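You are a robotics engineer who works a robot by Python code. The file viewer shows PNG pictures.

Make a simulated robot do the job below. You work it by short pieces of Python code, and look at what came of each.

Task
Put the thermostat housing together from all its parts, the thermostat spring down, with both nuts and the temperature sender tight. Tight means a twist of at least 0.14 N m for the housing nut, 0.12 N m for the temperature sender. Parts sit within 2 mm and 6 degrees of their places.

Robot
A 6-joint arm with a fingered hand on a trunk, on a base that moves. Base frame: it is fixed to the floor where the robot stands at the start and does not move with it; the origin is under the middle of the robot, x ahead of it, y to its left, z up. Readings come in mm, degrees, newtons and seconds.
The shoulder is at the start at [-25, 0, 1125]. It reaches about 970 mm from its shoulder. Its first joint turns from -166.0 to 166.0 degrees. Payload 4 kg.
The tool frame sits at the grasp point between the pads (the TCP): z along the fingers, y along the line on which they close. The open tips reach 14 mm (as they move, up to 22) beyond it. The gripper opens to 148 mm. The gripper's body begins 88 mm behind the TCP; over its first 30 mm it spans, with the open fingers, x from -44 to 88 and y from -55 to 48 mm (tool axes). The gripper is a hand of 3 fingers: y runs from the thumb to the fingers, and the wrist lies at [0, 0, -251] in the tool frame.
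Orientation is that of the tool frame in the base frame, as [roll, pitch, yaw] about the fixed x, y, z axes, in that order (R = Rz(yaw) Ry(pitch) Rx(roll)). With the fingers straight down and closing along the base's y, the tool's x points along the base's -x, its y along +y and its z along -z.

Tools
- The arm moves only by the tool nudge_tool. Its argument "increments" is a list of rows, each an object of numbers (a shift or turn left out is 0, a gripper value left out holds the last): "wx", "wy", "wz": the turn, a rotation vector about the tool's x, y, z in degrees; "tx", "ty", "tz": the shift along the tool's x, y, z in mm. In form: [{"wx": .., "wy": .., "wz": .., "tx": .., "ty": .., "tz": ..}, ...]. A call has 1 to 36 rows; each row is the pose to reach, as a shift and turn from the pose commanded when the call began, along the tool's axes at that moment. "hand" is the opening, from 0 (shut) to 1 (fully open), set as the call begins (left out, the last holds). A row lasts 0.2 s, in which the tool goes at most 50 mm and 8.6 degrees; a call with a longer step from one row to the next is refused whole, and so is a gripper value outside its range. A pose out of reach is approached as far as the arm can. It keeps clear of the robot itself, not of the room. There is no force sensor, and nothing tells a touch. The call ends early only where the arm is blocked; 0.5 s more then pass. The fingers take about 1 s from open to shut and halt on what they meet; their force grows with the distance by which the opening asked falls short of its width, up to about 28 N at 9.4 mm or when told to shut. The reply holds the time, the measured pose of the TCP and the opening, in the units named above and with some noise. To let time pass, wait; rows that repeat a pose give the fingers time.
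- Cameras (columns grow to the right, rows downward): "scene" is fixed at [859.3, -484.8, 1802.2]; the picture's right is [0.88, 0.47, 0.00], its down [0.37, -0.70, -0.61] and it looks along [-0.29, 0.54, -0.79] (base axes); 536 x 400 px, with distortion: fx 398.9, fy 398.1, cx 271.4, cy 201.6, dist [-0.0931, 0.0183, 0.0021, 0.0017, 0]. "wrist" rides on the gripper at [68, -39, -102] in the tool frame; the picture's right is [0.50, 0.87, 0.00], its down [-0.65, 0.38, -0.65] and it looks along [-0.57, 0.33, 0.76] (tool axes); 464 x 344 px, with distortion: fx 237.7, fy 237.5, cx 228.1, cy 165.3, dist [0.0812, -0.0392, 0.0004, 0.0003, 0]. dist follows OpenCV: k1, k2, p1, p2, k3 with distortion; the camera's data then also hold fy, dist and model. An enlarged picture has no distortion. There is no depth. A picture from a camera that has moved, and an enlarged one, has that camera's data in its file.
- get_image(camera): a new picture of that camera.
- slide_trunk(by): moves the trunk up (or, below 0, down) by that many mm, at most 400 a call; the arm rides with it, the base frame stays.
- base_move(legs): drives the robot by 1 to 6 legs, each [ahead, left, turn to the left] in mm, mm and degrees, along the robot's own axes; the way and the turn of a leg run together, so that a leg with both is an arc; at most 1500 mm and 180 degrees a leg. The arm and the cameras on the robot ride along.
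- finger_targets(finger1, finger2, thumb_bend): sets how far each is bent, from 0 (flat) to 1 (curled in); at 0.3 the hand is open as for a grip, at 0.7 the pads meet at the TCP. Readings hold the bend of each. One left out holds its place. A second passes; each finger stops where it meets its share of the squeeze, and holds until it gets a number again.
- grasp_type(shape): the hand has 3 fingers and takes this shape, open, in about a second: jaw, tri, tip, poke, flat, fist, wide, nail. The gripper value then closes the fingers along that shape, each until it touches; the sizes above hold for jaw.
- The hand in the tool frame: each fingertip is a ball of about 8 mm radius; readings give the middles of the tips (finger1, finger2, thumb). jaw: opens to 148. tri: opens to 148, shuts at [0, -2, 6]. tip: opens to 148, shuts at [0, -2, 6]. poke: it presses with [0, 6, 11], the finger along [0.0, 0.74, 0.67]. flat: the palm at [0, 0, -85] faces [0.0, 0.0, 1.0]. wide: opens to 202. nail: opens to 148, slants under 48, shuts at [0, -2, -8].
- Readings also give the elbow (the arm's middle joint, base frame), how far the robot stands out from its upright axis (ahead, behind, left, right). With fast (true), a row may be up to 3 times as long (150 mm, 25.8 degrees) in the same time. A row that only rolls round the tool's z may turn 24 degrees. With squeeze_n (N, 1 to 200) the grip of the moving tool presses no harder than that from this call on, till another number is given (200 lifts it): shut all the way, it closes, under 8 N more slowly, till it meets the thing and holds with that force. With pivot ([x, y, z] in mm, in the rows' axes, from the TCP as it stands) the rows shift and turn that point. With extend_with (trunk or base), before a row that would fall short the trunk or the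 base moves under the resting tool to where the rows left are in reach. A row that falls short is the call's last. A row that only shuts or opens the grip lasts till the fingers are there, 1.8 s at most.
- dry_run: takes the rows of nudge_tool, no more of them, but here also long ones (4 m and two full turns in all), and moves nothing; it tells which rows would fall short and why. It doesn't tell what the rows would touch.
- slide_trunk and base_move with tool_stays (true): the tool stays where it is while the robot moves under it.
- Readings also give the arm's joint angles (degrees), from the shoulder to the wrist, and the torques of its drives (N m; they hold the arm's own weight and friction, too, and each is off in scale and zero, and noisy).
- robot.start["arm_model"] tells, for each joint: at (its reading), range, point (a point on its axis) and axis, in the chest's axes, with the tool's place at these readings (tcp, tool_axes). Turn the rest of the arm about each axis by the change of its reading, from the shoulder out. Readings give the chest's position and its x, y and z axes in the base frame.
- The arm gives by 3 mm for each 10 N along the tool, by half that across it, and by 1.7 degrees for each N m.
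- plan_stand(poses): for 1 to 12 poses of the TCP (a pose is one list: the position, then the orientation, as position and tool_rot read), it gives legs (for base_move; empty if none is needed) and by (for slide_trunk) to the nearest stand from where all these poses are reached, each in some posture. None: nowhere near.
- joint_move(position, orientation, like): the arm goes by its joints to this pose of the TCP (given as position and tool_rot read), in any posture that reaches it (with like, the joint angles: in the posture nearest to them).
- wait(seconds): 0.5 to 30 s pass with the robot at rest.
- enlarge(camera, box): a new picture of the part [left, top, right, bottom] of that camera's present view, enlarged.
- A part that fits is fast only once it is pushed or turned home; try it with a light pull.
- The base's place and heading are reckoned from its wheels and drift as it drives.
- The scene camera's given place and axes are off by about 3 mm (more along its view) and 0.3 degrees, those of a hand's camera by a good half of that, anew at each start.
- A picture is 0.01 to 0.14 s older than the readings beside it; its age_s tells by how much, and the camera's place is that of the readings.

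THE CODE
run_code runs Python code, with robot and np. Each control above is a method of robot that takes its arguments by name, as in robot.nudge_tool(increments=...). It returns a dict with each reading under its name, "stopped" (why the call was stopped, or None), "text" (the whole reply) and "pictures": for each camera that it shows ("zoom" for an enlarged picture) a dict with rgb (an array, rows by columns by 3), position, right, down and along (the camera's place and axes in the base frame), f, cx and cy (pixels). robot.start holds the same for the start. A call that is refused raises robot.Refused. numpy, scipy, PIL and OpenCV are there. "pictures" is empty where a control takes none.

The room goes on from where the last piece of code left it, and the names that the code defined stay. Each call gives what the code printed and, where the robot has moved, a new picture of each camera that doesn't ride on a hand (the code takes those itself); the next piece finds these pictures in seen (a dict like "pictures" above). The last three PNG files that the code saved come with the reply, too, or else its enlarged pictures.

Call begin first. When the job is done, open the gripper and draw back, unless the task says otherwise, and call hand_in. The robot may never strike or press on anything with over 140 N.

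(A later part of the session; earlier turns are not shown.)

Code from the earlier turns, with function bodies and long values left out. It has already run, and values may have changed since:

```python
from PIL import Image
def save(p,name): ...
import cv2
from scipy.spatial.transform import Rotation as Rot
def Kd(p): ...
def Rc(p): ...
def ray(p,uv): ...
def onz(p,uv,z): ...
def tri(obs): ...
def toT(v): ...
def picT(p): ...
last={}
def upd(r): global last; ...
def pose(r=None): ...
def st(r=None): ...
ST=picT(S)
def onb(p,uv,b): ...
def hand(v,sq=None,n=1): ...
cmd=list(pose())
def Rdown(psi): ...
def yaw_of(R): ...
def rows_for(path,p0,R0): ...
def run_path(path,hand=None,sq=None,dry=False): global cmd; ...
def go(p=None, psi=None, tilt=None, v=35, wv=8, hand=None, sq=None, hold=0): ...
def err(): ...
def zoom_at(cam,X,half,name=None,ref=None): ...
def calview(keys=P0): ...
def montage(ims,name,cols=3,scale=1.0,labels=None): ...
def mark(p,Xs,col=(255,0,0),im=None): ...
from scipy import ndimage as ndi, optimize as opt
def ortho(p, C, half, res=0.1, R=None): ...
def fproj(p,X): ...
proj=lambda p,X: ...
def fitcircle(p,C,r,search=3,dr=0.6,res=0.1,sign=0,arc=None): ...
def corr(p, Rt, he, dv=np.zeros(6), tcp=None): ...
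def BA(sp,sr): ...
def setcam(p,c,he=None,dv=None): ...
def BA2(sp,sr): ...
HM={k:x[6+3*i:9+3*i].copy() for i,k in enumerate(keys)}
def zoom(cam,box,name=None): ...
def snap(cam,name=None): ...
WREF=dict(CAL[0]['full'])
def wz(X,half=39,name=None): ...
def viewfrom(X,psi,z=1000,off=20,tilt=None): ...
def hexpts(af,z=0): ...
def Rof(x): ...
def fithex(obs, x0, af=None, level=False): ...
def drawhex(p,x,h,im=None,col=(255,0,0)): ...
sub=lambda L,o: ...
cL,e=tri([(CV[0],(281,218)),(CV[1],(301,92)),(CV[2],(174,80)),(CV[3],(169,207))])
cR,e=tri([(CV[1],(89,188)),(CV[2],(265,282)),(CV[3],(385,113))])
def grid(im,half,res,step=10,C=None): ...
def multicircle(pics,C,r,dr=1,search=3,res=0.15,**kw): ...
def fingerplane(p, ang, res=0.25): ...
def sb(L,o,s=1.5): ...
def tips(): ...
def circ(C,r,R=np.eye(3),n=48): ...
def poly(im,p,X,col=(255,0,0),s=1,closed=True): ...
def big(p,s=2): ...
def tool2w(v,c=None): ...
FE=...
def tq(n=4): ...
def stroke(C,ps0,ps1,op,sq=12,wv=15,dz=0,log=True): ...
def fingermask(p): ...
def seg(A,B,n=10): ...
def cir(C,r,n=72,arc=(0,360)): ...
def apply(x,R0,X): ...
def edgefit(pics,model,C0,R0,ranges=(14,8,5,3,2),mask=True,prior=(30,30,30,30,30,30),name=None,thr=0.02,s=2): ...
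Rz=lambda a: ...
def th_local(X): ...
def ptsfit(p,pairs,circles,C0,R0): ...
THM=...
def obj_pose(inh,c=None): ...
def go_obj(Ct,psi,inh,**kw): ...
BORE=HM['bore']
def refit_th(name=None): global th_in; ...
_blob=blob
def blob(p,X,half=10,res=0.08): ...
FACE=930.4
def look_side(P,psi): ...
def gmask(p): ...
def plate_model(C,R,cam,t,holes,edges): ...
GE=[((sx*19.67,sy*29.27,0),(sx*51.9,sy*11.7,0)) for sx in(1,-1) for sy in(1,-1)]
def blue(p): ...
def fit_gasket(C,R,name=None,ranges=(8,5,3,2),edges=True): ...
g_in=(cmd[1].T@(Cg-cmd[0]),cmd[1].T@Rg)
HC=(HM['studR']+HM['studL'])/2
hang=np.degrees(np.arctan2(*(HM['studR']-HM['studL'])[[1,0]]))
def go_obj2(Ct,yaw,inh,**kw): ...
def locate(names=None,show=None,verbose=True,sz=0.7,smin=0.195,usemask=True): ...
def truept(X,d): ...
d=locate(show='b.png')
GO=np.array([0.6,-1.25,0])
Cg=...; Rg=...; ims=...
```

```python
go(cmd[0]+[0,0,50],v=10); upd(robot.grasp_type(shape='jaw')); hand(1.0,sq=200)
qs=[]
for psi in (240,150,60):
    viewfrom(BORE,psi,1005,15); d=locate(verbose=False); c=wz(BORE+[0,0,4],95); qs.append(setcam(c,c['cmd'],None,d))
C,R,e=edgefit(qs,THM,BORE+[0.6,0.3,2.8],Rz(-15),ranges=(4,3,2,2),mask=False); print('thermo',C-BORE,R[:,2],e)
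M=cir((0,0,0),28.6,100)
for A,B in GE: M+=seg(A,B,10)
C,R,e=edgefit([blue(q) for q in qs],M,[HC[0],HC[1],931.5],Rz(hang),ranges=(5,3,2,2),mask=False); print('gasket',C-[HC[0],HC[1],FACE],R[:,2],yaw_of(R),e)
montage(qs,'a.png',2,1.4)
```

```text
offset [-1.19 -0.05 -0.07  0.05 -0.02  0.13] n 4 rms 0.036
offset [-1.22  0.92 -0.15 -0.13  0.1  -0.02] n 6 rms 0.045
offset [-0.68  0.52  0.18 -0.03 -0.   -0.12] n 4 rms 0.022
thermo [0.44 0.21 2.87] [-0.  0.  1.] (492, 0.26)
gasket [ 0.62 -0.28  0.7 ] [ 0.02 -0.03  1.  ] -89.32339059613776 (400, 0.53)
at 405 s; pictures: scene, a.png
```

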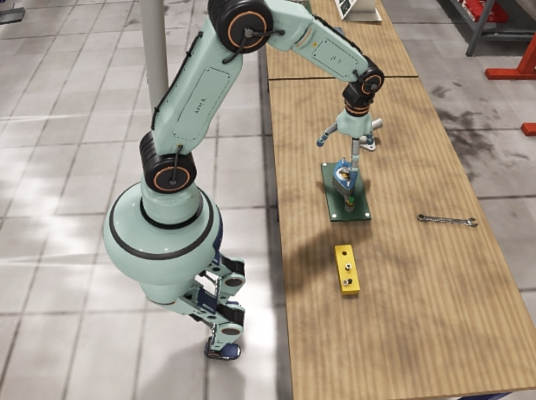

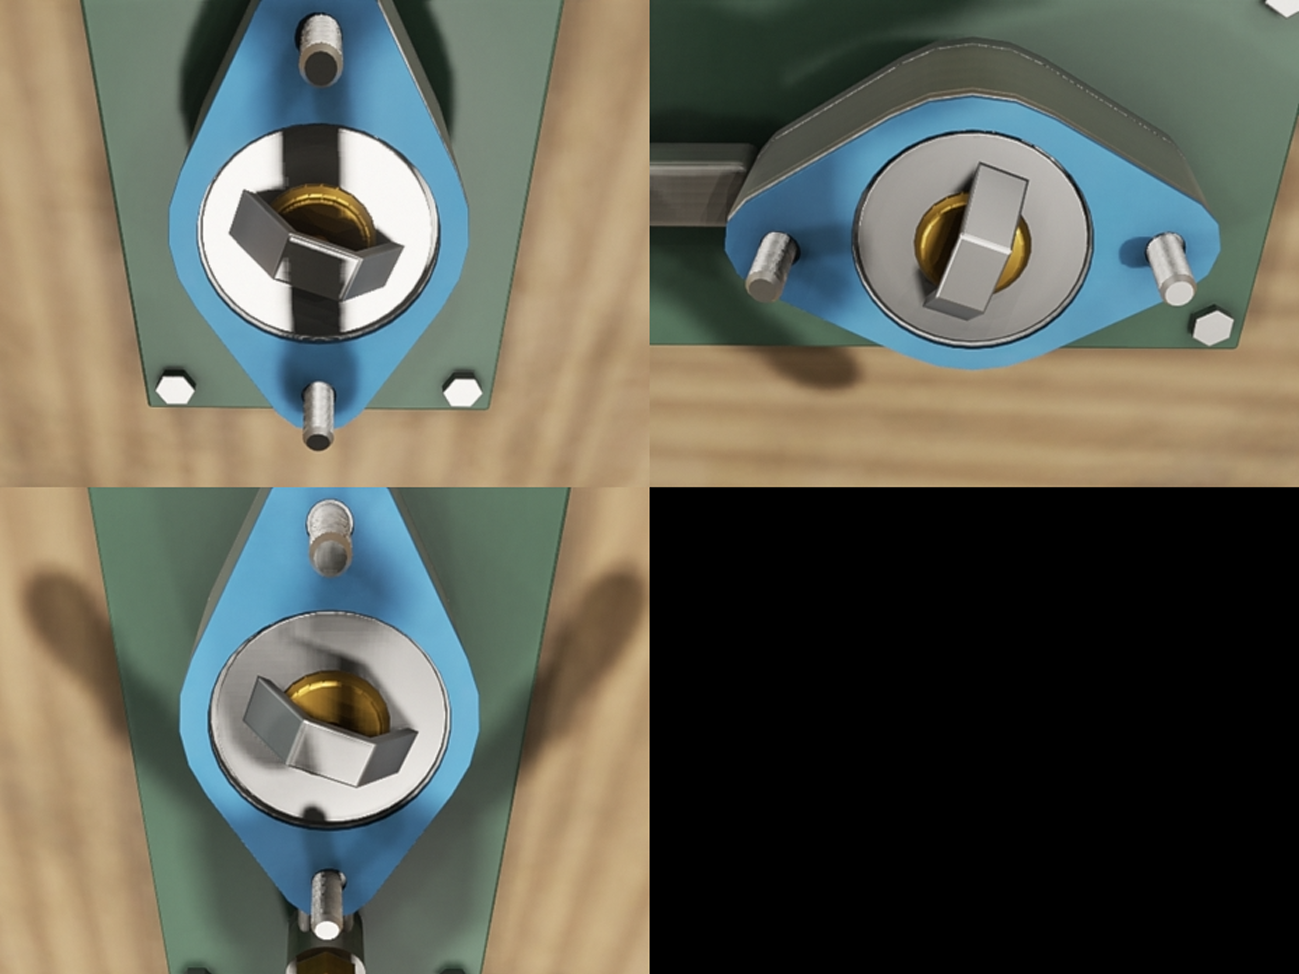

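```python
ims=[]
for z in (931.2,):
    ch=[ortho(blue(q),[HC[0],HC[1],z],62,0.12)[...,0] for q in qs]; ims.append(np.clip((np.stack(ch,-1).astype(int)-100)*2,0,255).astype(np.uint8)[200:-200])
montage(ims,'a.png',1)
```

```text
at 405 s; pictures: a.png
```

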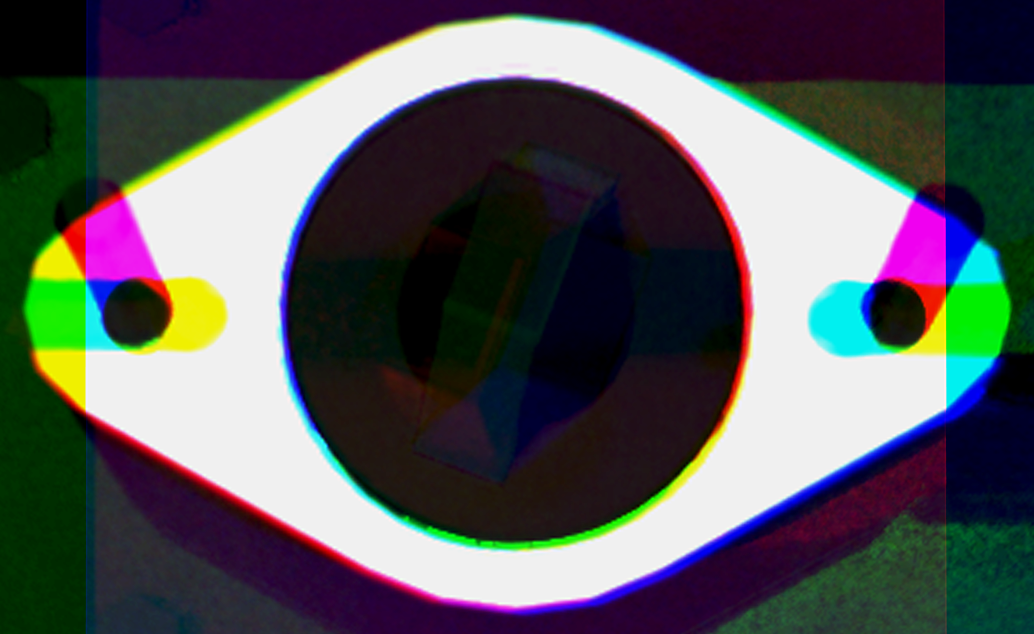

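```python
CC=(cL+cR)/2; cu=np.array([np.cos(np.radians(23.3)),np.sin(np.radians(23.3)),0]); cv_=np.array([-cu[1],cu[0],0])
def lowview(X,az,dist,zc,tilt,side=0):
    # camera at azimuth az from X, tool tilted so the camera looks flatter
    h=np.array([np.cos(np.radians(az)),np.sin(np.radians(az)),0]); psi=az-30+side
    tl=np.cross([0,0,-1.],-h)*tilt; R=Rot.from_rotvec(tl,degrees=True).as_matrix()@Rdown(psi)
    cam=np.array([X[0],X[1],zc])+dist*h; P=cam-R@[68,-39,-102]
    lo=min((P+R@np.array(t))[2] for t in [(71,41,6),(-71,41,6),(0,-82,6)])-10
    return P,psi,tl,lo
P,psi,tl,lo=lowview(CC,203.3,260,1000,35); print(P,psi,tl,lo)
go([700,-50,1060],150); go(P+[0,0,50],psi,tilt=tl); go(P,psi,tilt=tl,v=15,hold=1); st()
LV=[wz(CC+[0,0,25],70)]; snap('wrist','b.png'); montage(LV,'a.png',1,2)
```

```text
[713.66  40.5  961.41] 173.3 [ 13.84 -32.15   0.  ] 922.9774458479079
t 411.1 pos [712.27  42.6  960.8 ] rpy [160.8  29.6 168.2] open 148.2 jaw bend [0.3, 0.3, 0.3] q [-33.4, 15.0, 0.0, 132.1, -135.6, 11.4, 80.4]
at 411 s; pictures: scene, b.png, a.png
```

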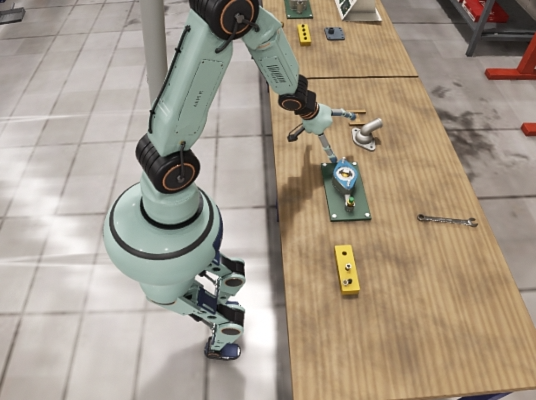

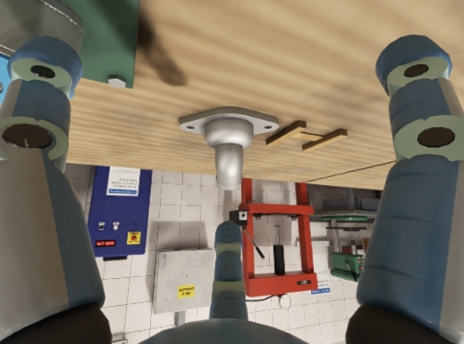

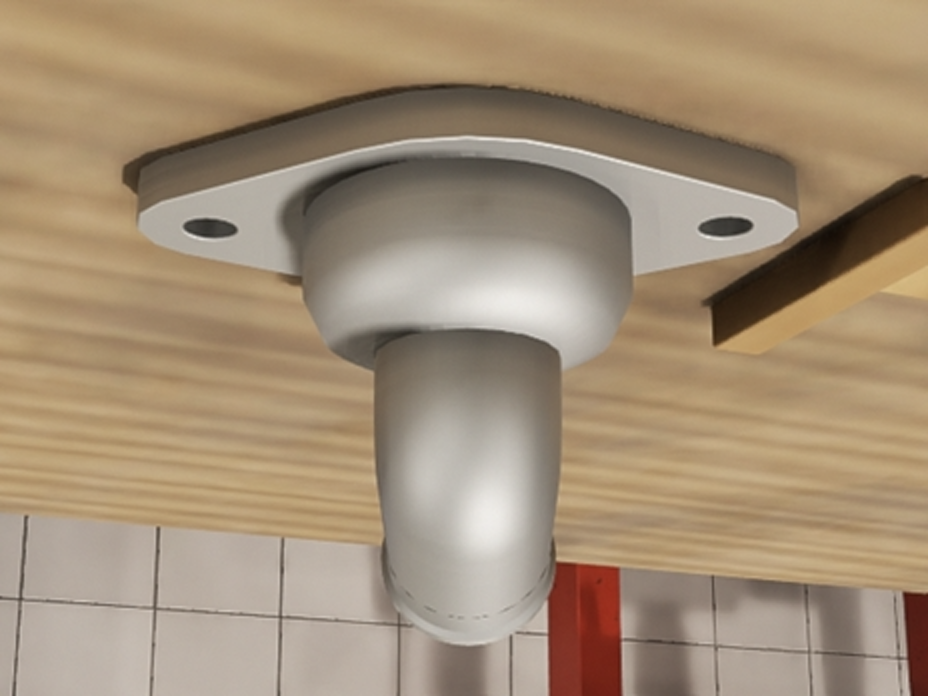

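```python
for t in last['fingertips']: print(tool2w(t))
print(last['fingertips'],last['joint torques'])
go(P+[0,0,60],psi,tilt=tl,v=15); st()
go([700,-50,1060],150,v=15,wv=4); st()
# profile of the dome from the silhouette (plane through the axis, across the view)
for uv in [(303,215),(302,290),(325,343),(374,370),(374,352),(376,450),(631,220),(634,290),(610,350),(561,372),(561,350),(139,215),(139,180),(798,215),(795,168)]:
    o,v=ray(LV[0],(np.array(uv)+.5)/2-.5); t=((CC-o)@cu)/(v@cu); X=o+t*v-CC; print(uv,round(X@cv_,1),round(X[2],1))
```

```text
[657.87  93.61 932.55]
[ 778.66   68.54 1002.07]
[714.56 -36.07 932.73]
[[71.2, 40.7, 6.3], [-70.4, 40.7, 7.3], [-0.2, -81.5, 6.6]] [-2.25, -13.83, 1.35, -4.39, -0.24, 0.53, -0.06]
t 412.4 pos [ 711.93   42.22 1021.  ] rpy [160.8  29.6 168.2] open 148.2 jaw bend [0.3, 0.3, 0.3] q [-34.2, 6.7, 0.0, 129.9, -75.2, 8.7, 19.8]
t 414.9 pos [ 698.8   -49.73 1061.2 ] rpy [180.   -0.1 150.1] open 148.2 jaw bend [0.3, 0.3, 0.3] q [-22.6, 9.9, 0.0, 106.7, -3.5, 56.4, -37.8]
(303, 215) -28.5 0.6
(302, 290) -28.3 14.6
(325, 343) -24.1 24.3
(374, 370) -15.6 29.2
(374, 352) -15.6 25.9
(376, 450) -15.0 43.4
(631, 220) 29.2 1.4
(634, 290) 29.4 14.5
(610, 350) 25.0 25.5
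(561, 372) 16.5 29.5
(561, 350) 16.6 25.5
(139, 215) -57.3 0.6
(139, 180) -57.7 -6.1
(798, 215) 58.6 0.4
(795, 168) 58.6 -8.5
at 415 s; pictures: scene
```

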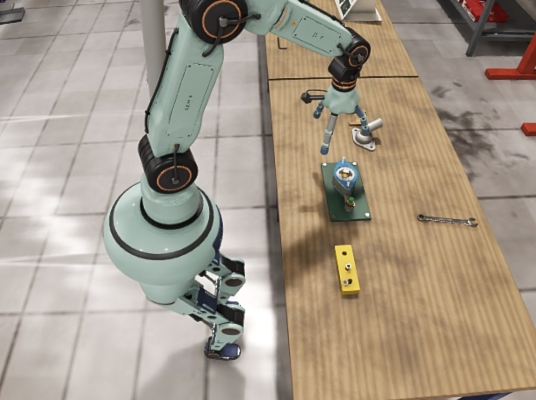

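```python
go([CC[0],CC[1],1040],113.3,v=30); hand(84/148,n=2)
go([CC[0],CC[1],965],v=15,hold=1); snap('wrist','b.png')
def cover_model(C,R,cam):
    M=cir((45.2,0,0),4.75,30)+cir((-45.2,0,0),4.75,30)
    for A,B in GE: M+=seg(A,B,12)
    M+=cir((0,0,0),28.9,90)
    # drop points hidden behind the dome, neck or spout
    cl=R.T@(cam-C); out=[]
    for X,T in M:
        Ps=X+np.linspace(0.01,0.6,120)[:,None]*(cl-X)
        if cover_sdf(Ps,flange=False).min()>0.3: out.append((X,T))
    return out
SPX=np.array([[0,0,20],[0,0,28],[0,2,35],[0,7,41],[0,14,44.5],[0,55,53.]])
def dseg(Pp,A,B):
    t=np.clip(((Pp-A)@(B-A))/((B-A)@(B-A)),0,1); return np.linalg.norm(Pp-A-t[:,None]*(B-A),axis=1)
def cover_sdf(Pp,flange=True):
    # cover frame: x along the studs, y toward the spout, origin on the flange top
    r=np.hypot(Pp[:,0],Pp[:,1]); z=Pp[:,2]; rz=np.c_[r,z]
    prof=np.array([[28.9,-8],[28.9,14.5],[24.5,23.5],[16,26.5],[0,26.5]])
    dd=np.min([dseg(rz,prof[i],prof[i+1]) for i in range(4)],0); ins=(z<26.5)&(z>-8)&(r<np.interp(z,prof[:4,1],prof[:4,0]))
    d=np.where(ins,-dd,dd)
    for i in range(len(SPX)-1): d=np.minimum(d,dseg(Pp,SPX[i],SPX[i+1])-16.2)
    if flange:
        ax,ay=np.abs(Pp[:,0]),np.abs(Pp[:,1]); tt=np.clip(ax-ay*0.479/0.878,0,45.2)
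        pl=np.hypot(ax-tt,ay)-(35.3-tt*0.479); dz=np.maximum(z,-8-z)
        d=np.minimum(d,np.where((pl>0)&(dz>0),np.hypot(pl,dz),np.maximum(pl,dz)))
    return d
def fit_cover(C,R,name=None,ranges=(8,5,3,2),prior=(5,5,5,3,3,3)):
    pics=[wz(C,150),wz(C+R@[45.2,0,0],55),wz(C+R@[-45.2,0,0],55)]
    C,R,e=edgefit(pics,cover_model(C,R,pics[0]['position']),C,R,ranges=ranges,mask=gmask,name=name,s=1.5,prior=prior)
    print('cover',C,'n',R[:,2],'tilt',round(np.degrees(np.arccos(R[2,2])),2),'yaw',round(yaw_of(R),2),e); return C,R
Cc,Rcv=fit_cover(CC,Rz(23.3-90),'a.png',prior=(5,5,2,.1,.1,3))
```

```text
cover [838.09  95.1  887.84] n [0. 0. 1.] tilt 0.03 yaw -66.41 (235, 0.43)
at 420 s; pictures: scene, b.png, a.png
```

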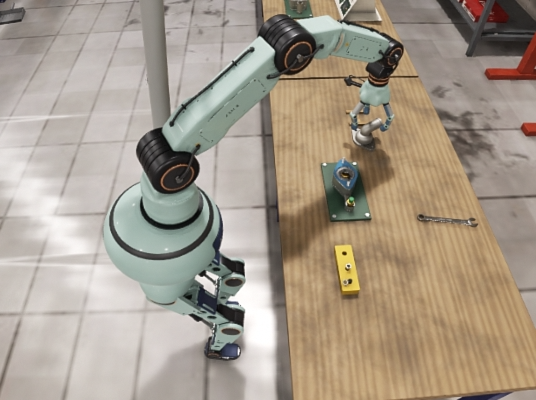

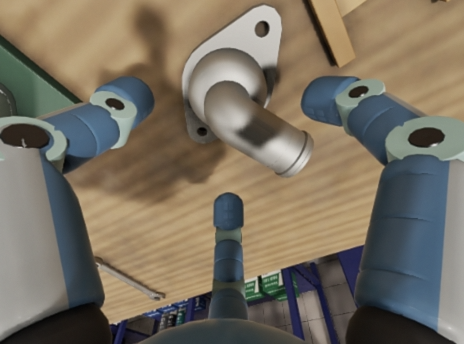

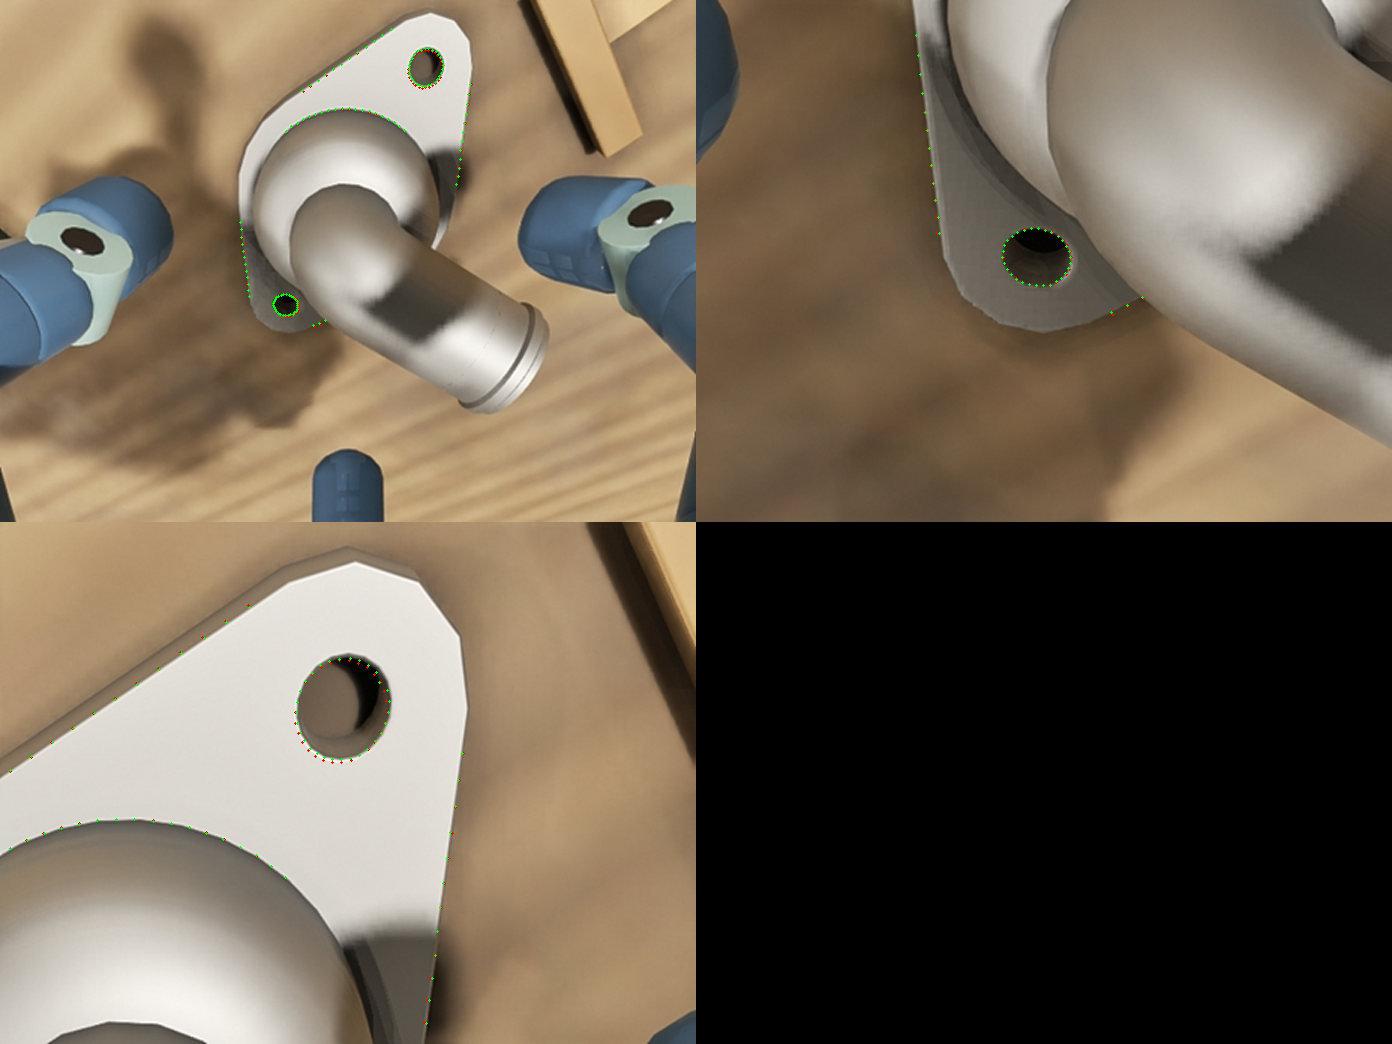

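```python
hand(74/148,n=1)
go([Cc[0],Cc[1],915],113.6,v=10,hold=1)
Cc,Rcv=fit_cover(Cc,Rcv,prior=(5,5,2,.1,.1,3))
go([Cc[0],Cc[1],Cc[2]+15.8],v=5,hold=1); print(tq(2)[0])
Cc,Rcv=fit_cover(Cc,Rcv,prior=(5,5,2,.1,.1,3))
hand(62/148,sq=18,n=1)
r=hand(0,sq=18,n=3); print(r['opening'],tips(),tq(2)[0])
go(cmd[0]+[0,0,12],v=3,hold=1); print(last['opening'],tips(),tq(2)[0])
Cc,Rcv=fit_cover(Cc+[0,0,12],Rcv,'a.png',ranges=(14,8,5,3,2)); s=zoom_at('scene',cmd[0]+[5,-5,0],45,'b.png')
```

```text
cover [838.69  95.59 889.41] n [0. 0. 1.] tilt 0.06 yaw -66.58 (179, 0.46)
[ -2.81 -23.59   1.31  -6.63  -0.15   0.05  -0.06]
cover [838.34  95.43 890.36] n [0.02 0.   1.  ] tilt 0.99 yaw -66.15 (163, 0.32)
51.5 [31.68  5.6  32.11  6.3  33.4   5.3 ] [ -2.44 -24.25   1.21  -7.14  -0.17   0.05  -0.05]
51.5 [31.68  5.6  32.86  6.   33.4   5.3 ] [ -2.79 -24.63   1.35  -7.38  -0.15   0.03  -0.08]
cover [838.23  95.38 902.55] n [0.02 0.01 1.  ] tilt 1.32 yaw -65.8 (165, 0.28)
at 430 s; pictures: scene, a.png, b.png
```

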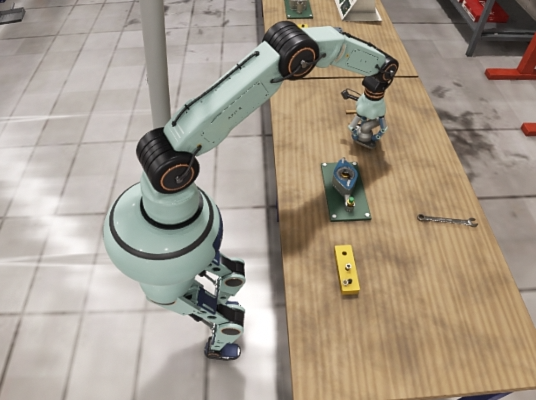

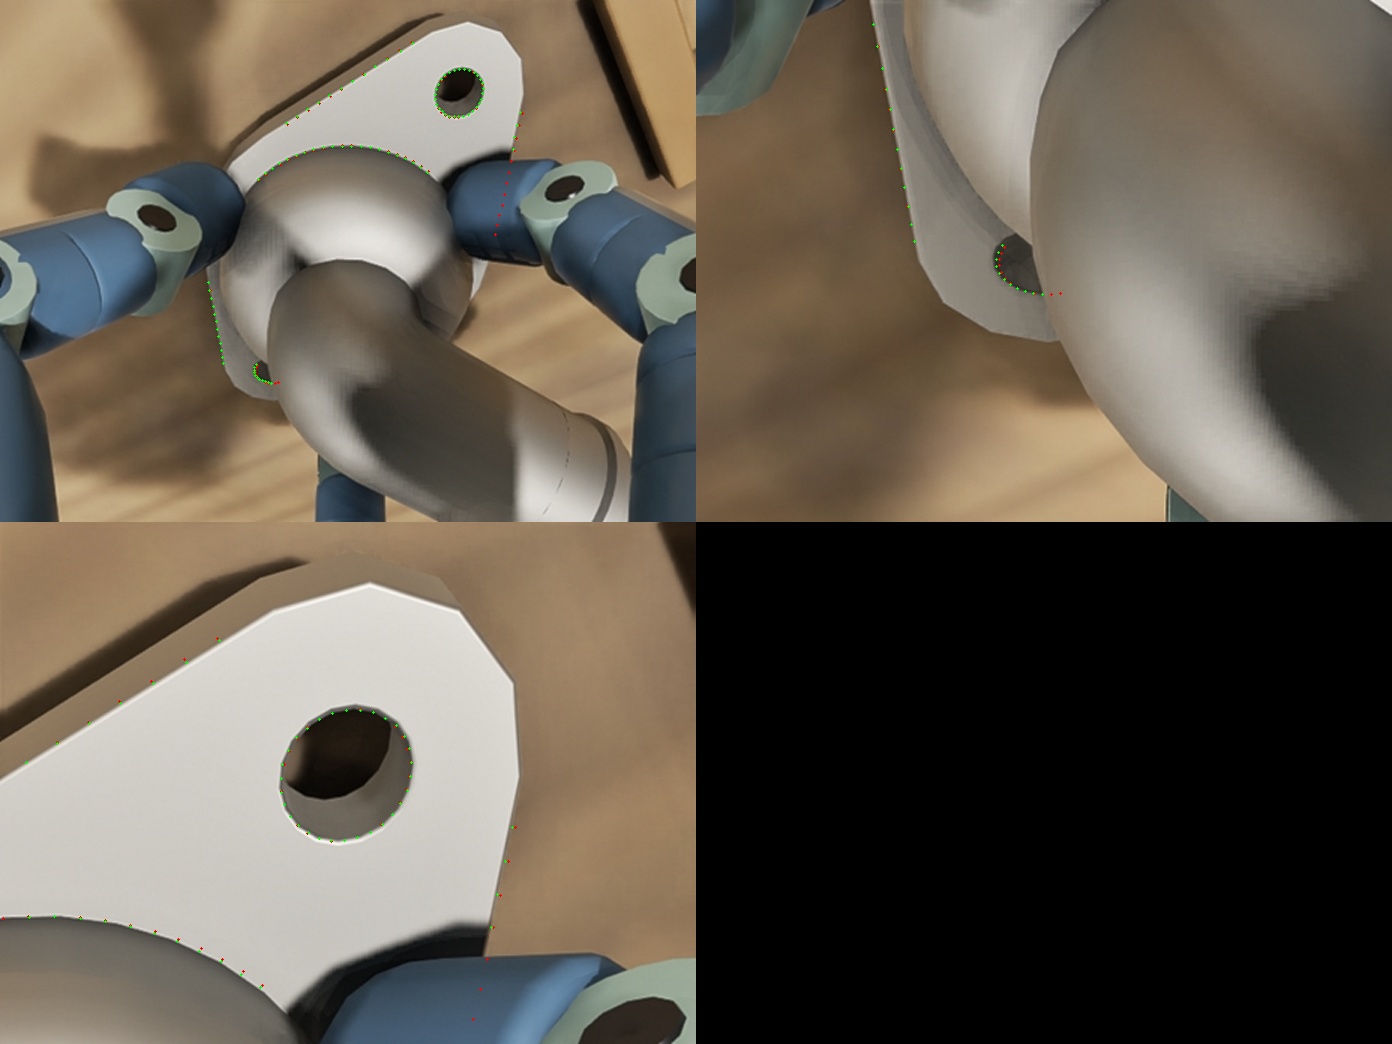

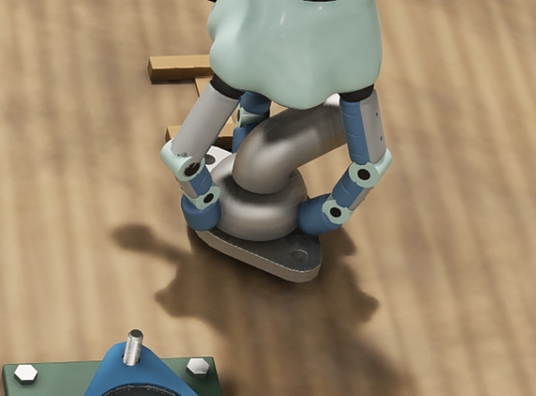

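```python
go(cmd[0]+[0,0,90],v=10,hold=1); Cc=Cc+[0,0,90]
SD=np.zeros(6)
def scor(p,d):
    q=dict(p); dR=Rot.from_rotvec(d[3:],degrees=True).as_matrix(); q['position']=HC+dR@(p['position']-HC)+d[:3]
    for k in('right','down','along'): q[k]=dR@p[k]
    return q
def sz_(X,name=None,half=45): 
    p=zoom_at('scene',X,half,name,scor(ST,SD)); return scor(p,SD)
p1=zoom_at('scene',[738,-130,910],45); p2=zoom_at('scene',[738,-80,910],45); p3=zoom_at('scene',[738,-180,900],45)
montage([mark(p,[HM[k] for k in('studR','studL','bNR','bFR','bNL','bFL')]) for p in (p2,p3)],'a.png',2,1.4)
```

```text
at 432 s; pictures: scene, a.png
```

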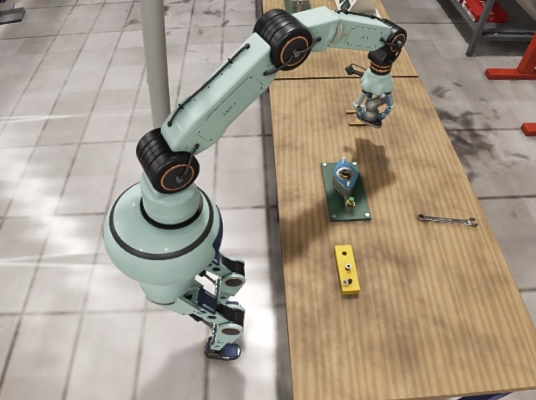

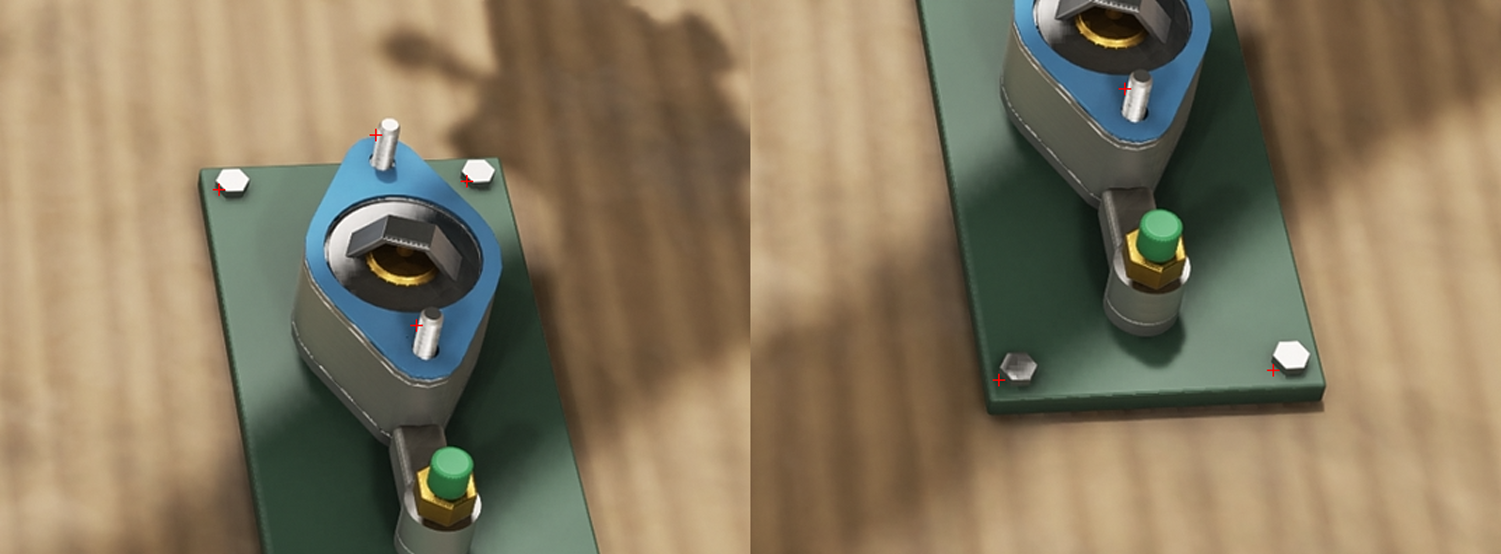

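```python
f14=lambda u,o=0:(np.array([u[0]-o,u[1]],float)+.5)/1.4-.5
man=[(p2,'studL',f14((390,125))),(p2,'studR',f14((432,314))),(p2,'bNL',f14((232,181))),(p2,'bFL',f14((478,171))),(p3,'bNR',f14((1018,366),750.4)),(p3,'bFR',f14((1291,355),750.4))]
def solveS(obs):
    o=opt.least_squares(lambda d:np.r_[np.concatenate([(proj(scor(p,d),HM[k])[0]-uv)/0.4 for p,k,uv in obs]),d[:3]/10,d[3:]/0.7],np.zeros(6))
    print(o.x,(o.fun[:-6]*0.4).round(1)); return o.x
SD=solveS(man)
obs=[];vs=[]
for k in ('studR','studL','bNR','bFR','bNL','bFL'):
    raw=zoom_at('scene',HM[k],45,None,scor(ST,SD)); q=scor(raw,SD)
    if k in FE: Y,rr,s_,v=fitcircle(q,HM[k],3,1,0.15,0.1); ok=True
    else: Y,s_,v=_blob(q,HM[k]); ok=abs(s_-109)<14
    print(k,Y-HM[k],s_,ok); vs.append(cv2.resize(v,(250,250)))
    if ok: obs.append((raw,k,proj(q,Y)[0]))
SD=solveS(obs); montage(vs,'a.png',6)
```

```text
[-7.34 -8.17  3.73  0.15 -0.01 -0.47] [-0.3  0.1  0.1 -0.6  0.4 -0.3 -0.1  0.3  0.2  0.6 -0.3 -0. ]
studR [0.09 0.32 0.  ] 0.2411681819437113 True
studL [0.13 0.53 0.  ] 0.22476901781849595 True
bNR [ 0.01 -0.03  0.  ] 107.27680000000001 True
bFR [0.12 0.44 0.  ] 106.656 True
bNL [-0.08  0.65  0.  ] 107.12960000000001 True
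bFL [0.18 0.66 0.  ] 109.8432 True
[-7.07 -7.64  2.69  0.06  0.04 -0.5 ] [-0.1  0.  -0.2 -0.   0.  -0.3  0.1  0.3  0.2  0.1 -0.1 -0.1]
at 432 s; pictures: a.png
```

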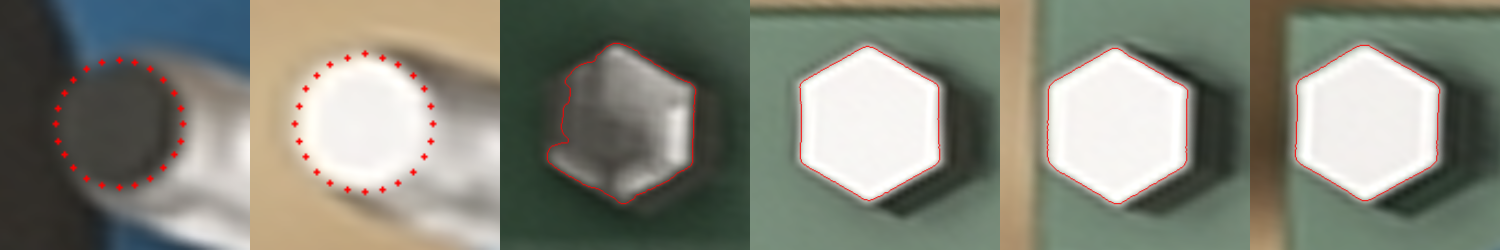

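```python
Cc,Rcv=fit_cover(Cc,Rcv)
c_in=(cmd[1].T@(Cc-cmd[0]),cmd[1].T@Rz(yaw_of(Rcv))); print(c_in[0])
go_obj2([HC[0],HC[1],1000],hang,c_in,v=15,wv=3)
go_obj2([HC[0]+0.8,HC[1]-0.6,975],hang,c_in,v=8,hold=1); st()
d=locate(show='b.png'); snap('wrist','c.png')
def fit_cover2(d,name=None,ranges=(6,4,3,2)):
    C,R=obj_pose(c_in); pw=[wz(C,150),wz(C+R@[45.2,0,0],55),wz(C+R@[-45.2,0,0],55)]; masks=[gmask(p) for p in pw]
    pw=[setcam(p,p['cmd'],None,d) for p in pw]; C=truept(C,d); ps=sz_(C); ps['cmd']=(cmd[0]+d[:3],cmd[1]); masks.append(gmask(ps))
    pics=pw+[ps]; mods=[cover_model(C,R,p['position']) for p in (pw[0],ps)]
    allM=cir((45.2,0,0),4.8,30)+cir((-45.2,0,0),4.8,30)+sum([seg(A,B,12) for A,B in GE],[])
    # mask out what the dome and spout hide
    for p,m in zip(pics,masks):
        im=np.zeros(m.shape,np.uint8)
        for X,r_ in [(np.array([0,0,0.]),0)]+[(SPX[i]+(SPX[i+1]-SPX[i])*t,17.3) for i in range(5) for t in np.linspace(0,1,8)]:
            Xw=C+R@X; q=proj(p,Xw)[0]; cv2.circle(im,(int(q[0]),int(q[1])),int(r_*p['f']/(Rc(p)@(Xw-p['position']))[2]),1,-1)
        pts=np.vstack([proj(p,C+circ([0,0,z],r_)@R.T) for z,r_ in((0,30),(14.5,30),(24,25.5))]); cv2.fillConvexPoly(im,cv2.convexHull(pts.astype(np.int32)),1)
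        p['mk']=m|(im>0)
    C,R,e=edgefit(pics,allM,C,R,ranges=ranges,mask=lambda p:p['mk'],name=name,s=1.5,prior=(5,5,5,2,2,3))
    print('cover',C,'n',R[:,2],'tilt',round(np.degrees(np.arccos(R[2,2])),2),'yaw',round(yaw_of(R),2),e)
    for sx,k in((1,'studR'),(-1,'studL')): print('  ',k,'hole bottom - stud',C+R@[45.2*sx,0,-8]-HM[k])
    return C,R
C2,R2=fit_cover2(d,'a.png')
```

```text
cover [837.66  95.77 994.11] n [ 0.01 -0.02  1.  ] tilt 1.2 yaw -64.9 (156, 0.31)
[ 0.58 -0.88 13.1 ]
t 436.3 pos [736.02 -95.09 987.2 ] rpy [-179.9    0.3   88.3] open 51.6 jaw bend [0.57, 0.57, 0.55] q [-15.4, 18.9, 0.0, 106.4, -2.9, 47.5, 16.9]
   studR [-0.94  0.98  0.  ] 0.09 False
   studL [ 1.92 -1.29  0.  ] 0.09 False
   bNR [3.4  0.69 0.  ] -95.34 False
   bFR [-0.82 -4.78  0.  ] -202.51 False
   bFL [2.14 0.23 0.  ] 108.28 True
offset [-1.94 -0.21 -0.27 -0.01  0.02  0.01] n 1 rms 0.008
cover [737.29 -94.76 972.93] n [0.04 0.01 1.  ] tilt 2.28 yaw -91.59 (180, 0.34)
   studR hole bottom - stud [-1.89 -1.64 13.1 ]
   studL hole bottom - stud [ 0.08 -1.7  12.18]
at 436 s; pictures: scene, b.png, c.png, a.png
```

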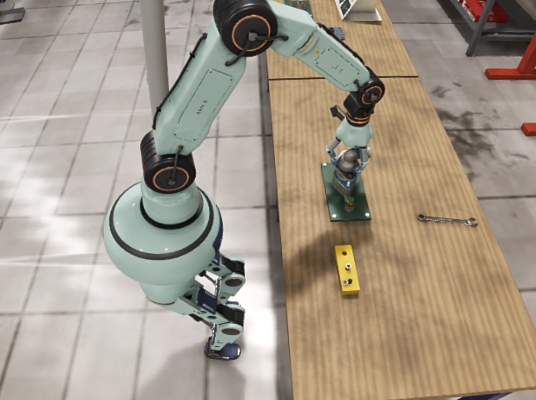

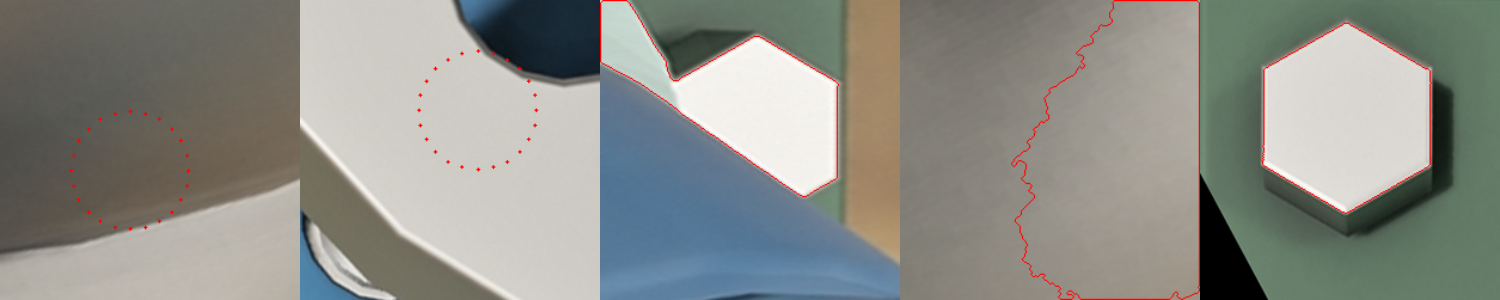

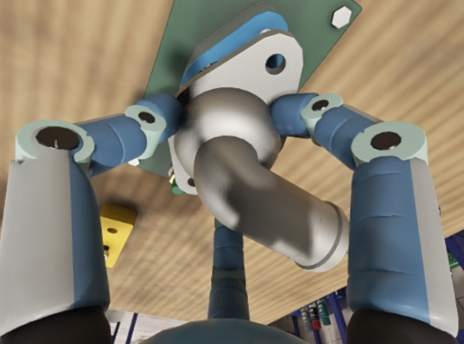

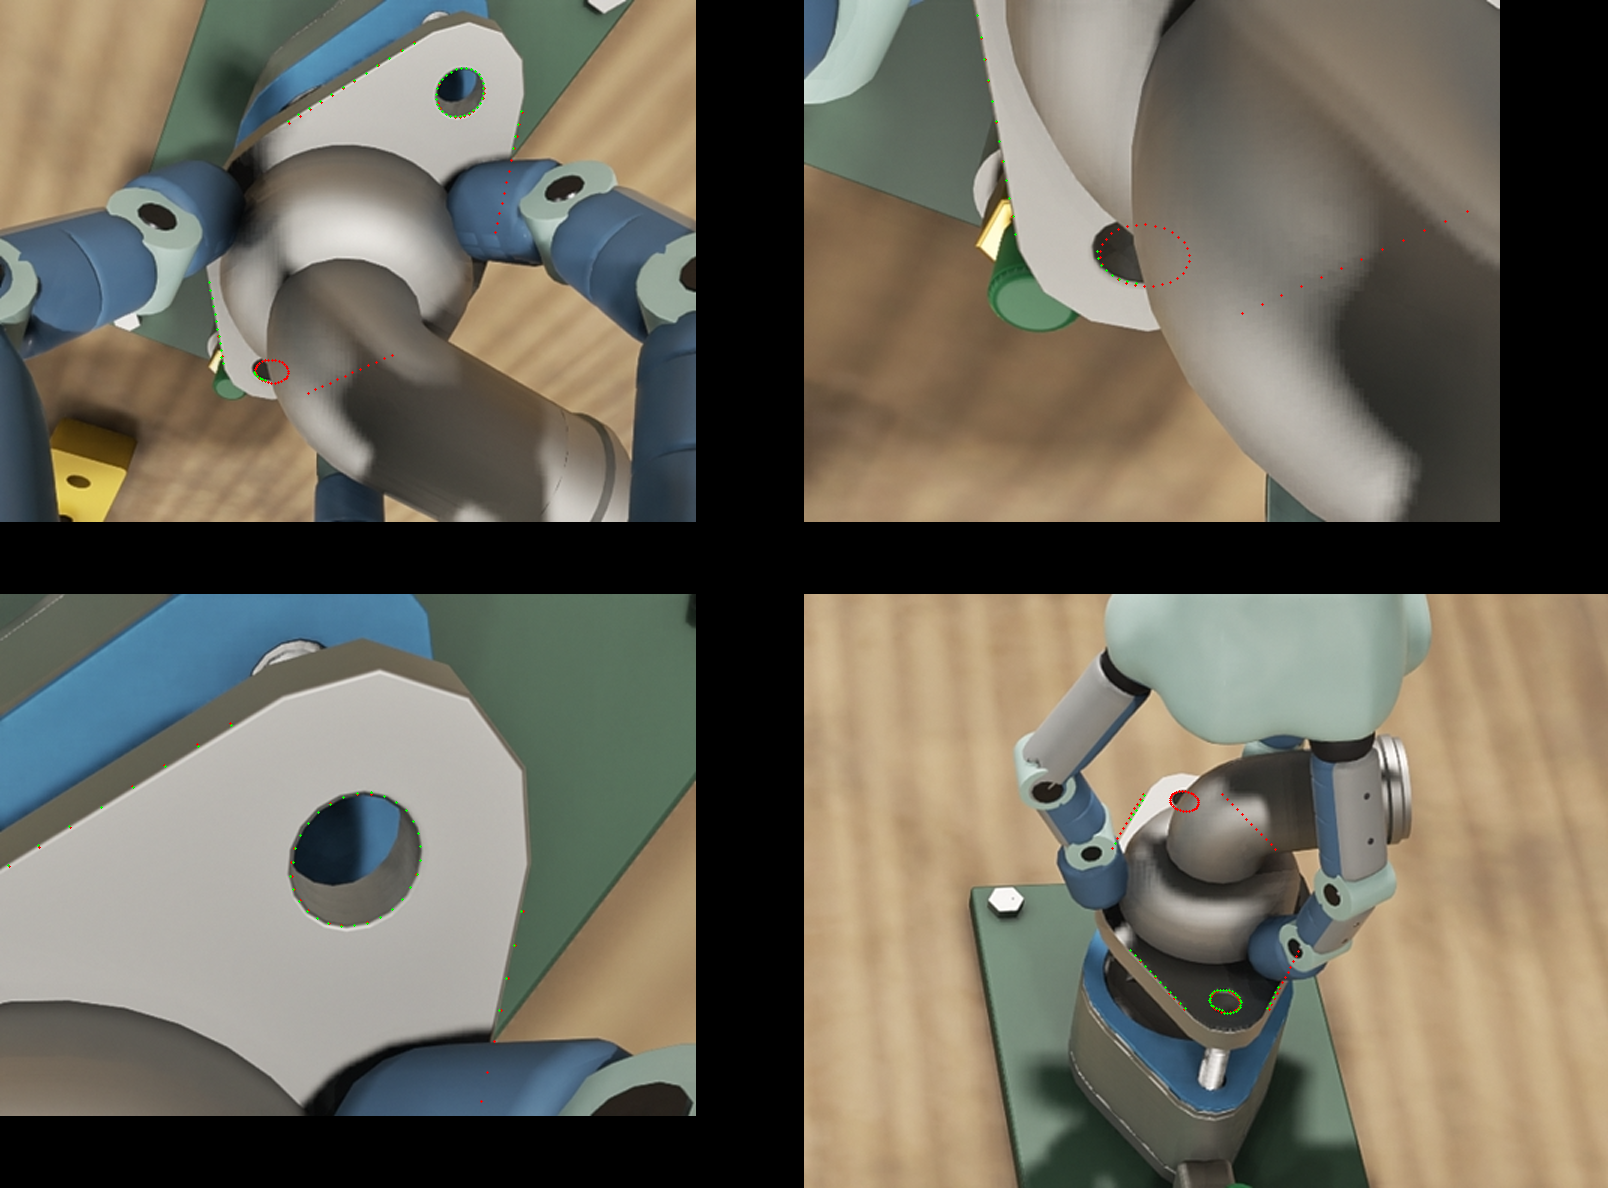

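```python
def inhand(C,R,d):
    Rt=Rot.from_rotvec(d[3:],degrees=True).as_matrix()@cmd[1]; return (Rt.T@(C-cmd[0]-d[:3]),Rt.T@R)
c_in=inhand(C2,R2,d); print(c_in[0])
CO=-d[:3].copy(); CO[2]=0
go_obj2(CO+[HC[0],HC[1],963.5],hang,c_in,v=4,hold=1)
d=locate(['bFL','bNR','bNL'],verbose=True)
C2,R2=fit_cover2(d,'a.png')
```

```text
[-0.19 -0.3  14.91]
   bFL [ 0.4 -0.5  0. ] 107.71 True
   bNR [ 0.73 -1.73  0.  ] -95.94 False
offset [-0.34  0.49 -0.07  0.01  0.01  0.01] n 1 rms 0.003
cover [739.31 -92.49 963.12] n [-0. -0.  1.] tilt 0.28 yaw -90.35 (198, 0.48)
   studR hole bottom - stud [1.45 0.7  2.74]
   studL hole bottom - stud [1.47 0.68 2.92]
at 437 s; pictures: scene, a.png
```

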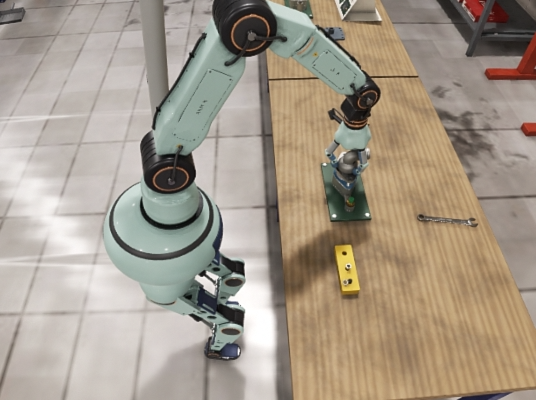

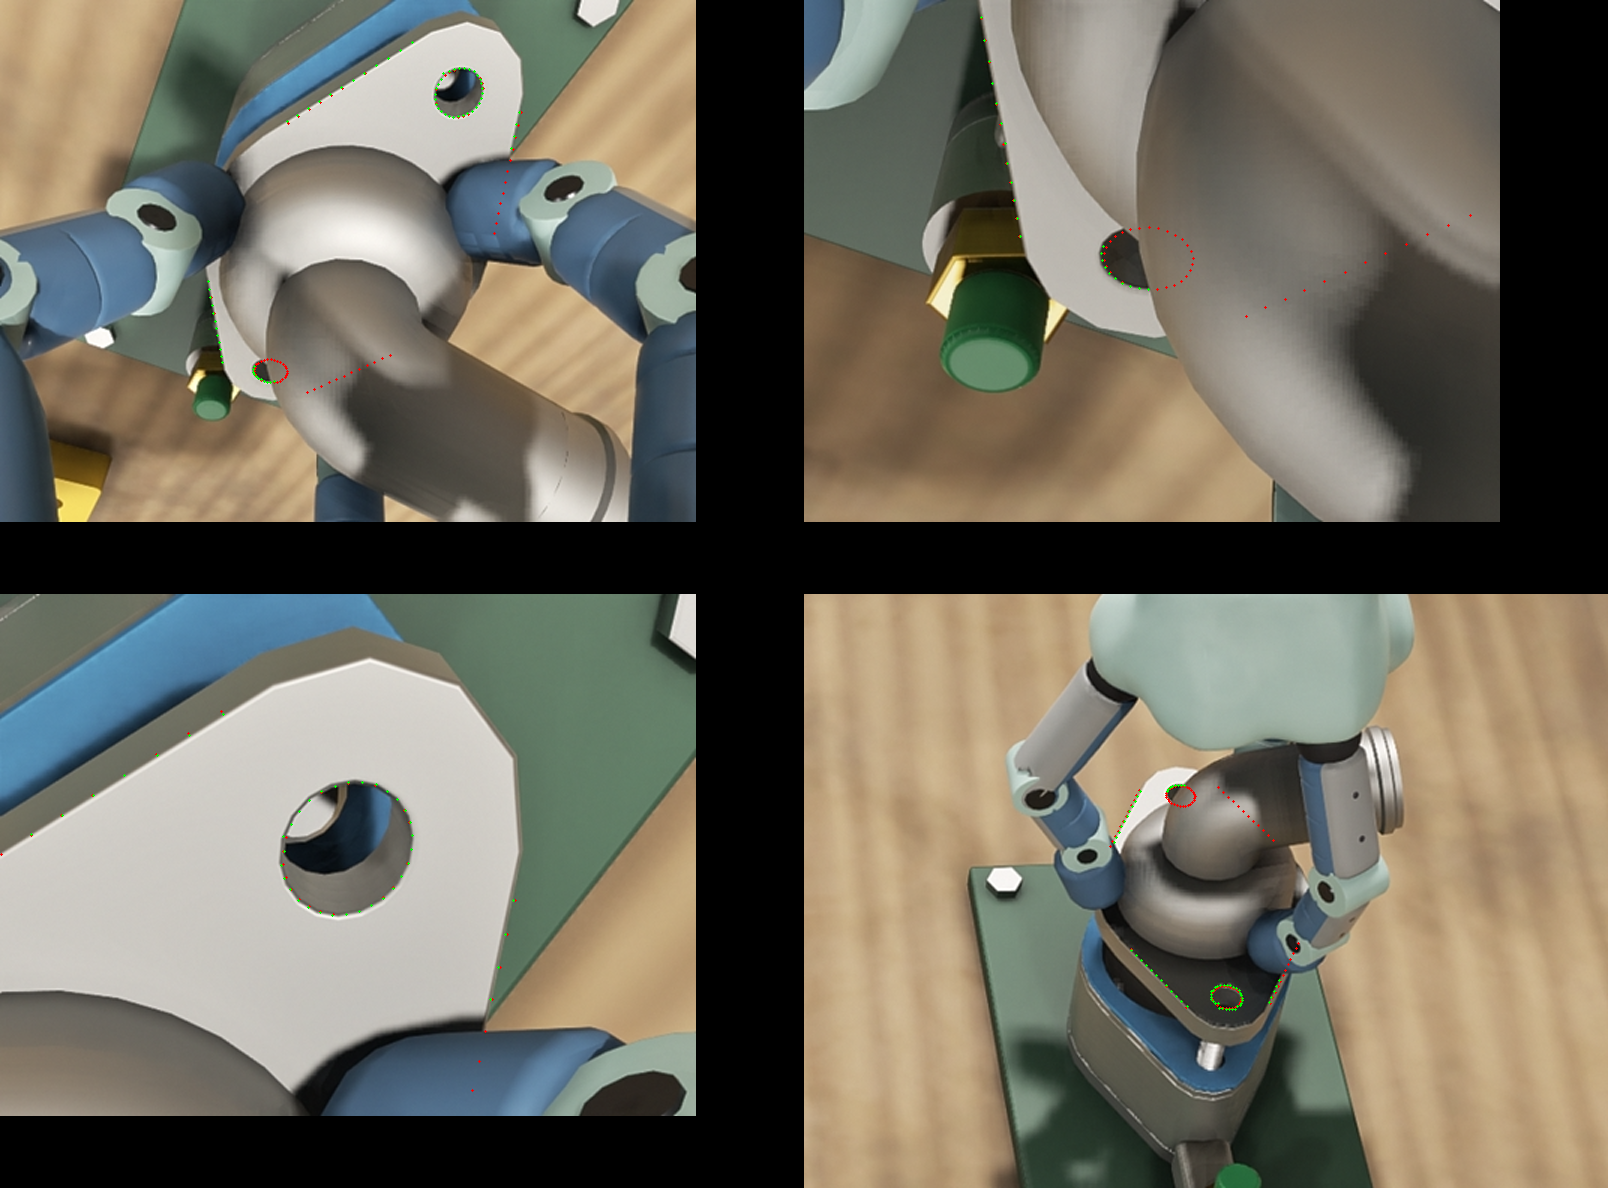

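```python
CO=CO+[-1.4,-0.65,0]
go_obj2(CO+[HC[0],HC[1],962.2],hang,c_in,v=4,hold=1)
d=locate(['bFL'],verbose=True)
C2,R2=fit_cover2(d)
c=wz(HM['studL'],39); q=setcam(c,c['cmd'],None,d); im=big(c); poly(im,q,circ(HM['studL'],3),s=2); poly(im,q,circ(C2+R2@[-45.2,0,-8],4.75),(0,255,0),s=2); Image.fromarray(im).save('a.png'); print(tq(2)[0])
```

```text
bFL [ 1.32 -0.33  0.  ] 108.33 True
offset [-1.15  0.33 -0.23 -0.    0.02  0.02] n 1 rms 0.006
cover [737.17 -93.36 961.51] n [-0. -0.  1.] tilt 0.09 yaw -90.35 (197, 0.44)
   studR hole bottom - stud [-0.71 -0.19  1.22]
   studL hole bottom - stud [-0.69 -0.2   1.22]
[ -1.79 -16.95   1.27  -6.7   -0.15  -0.01  -0.08]
at 439 s; pictures: scene, a.png
```

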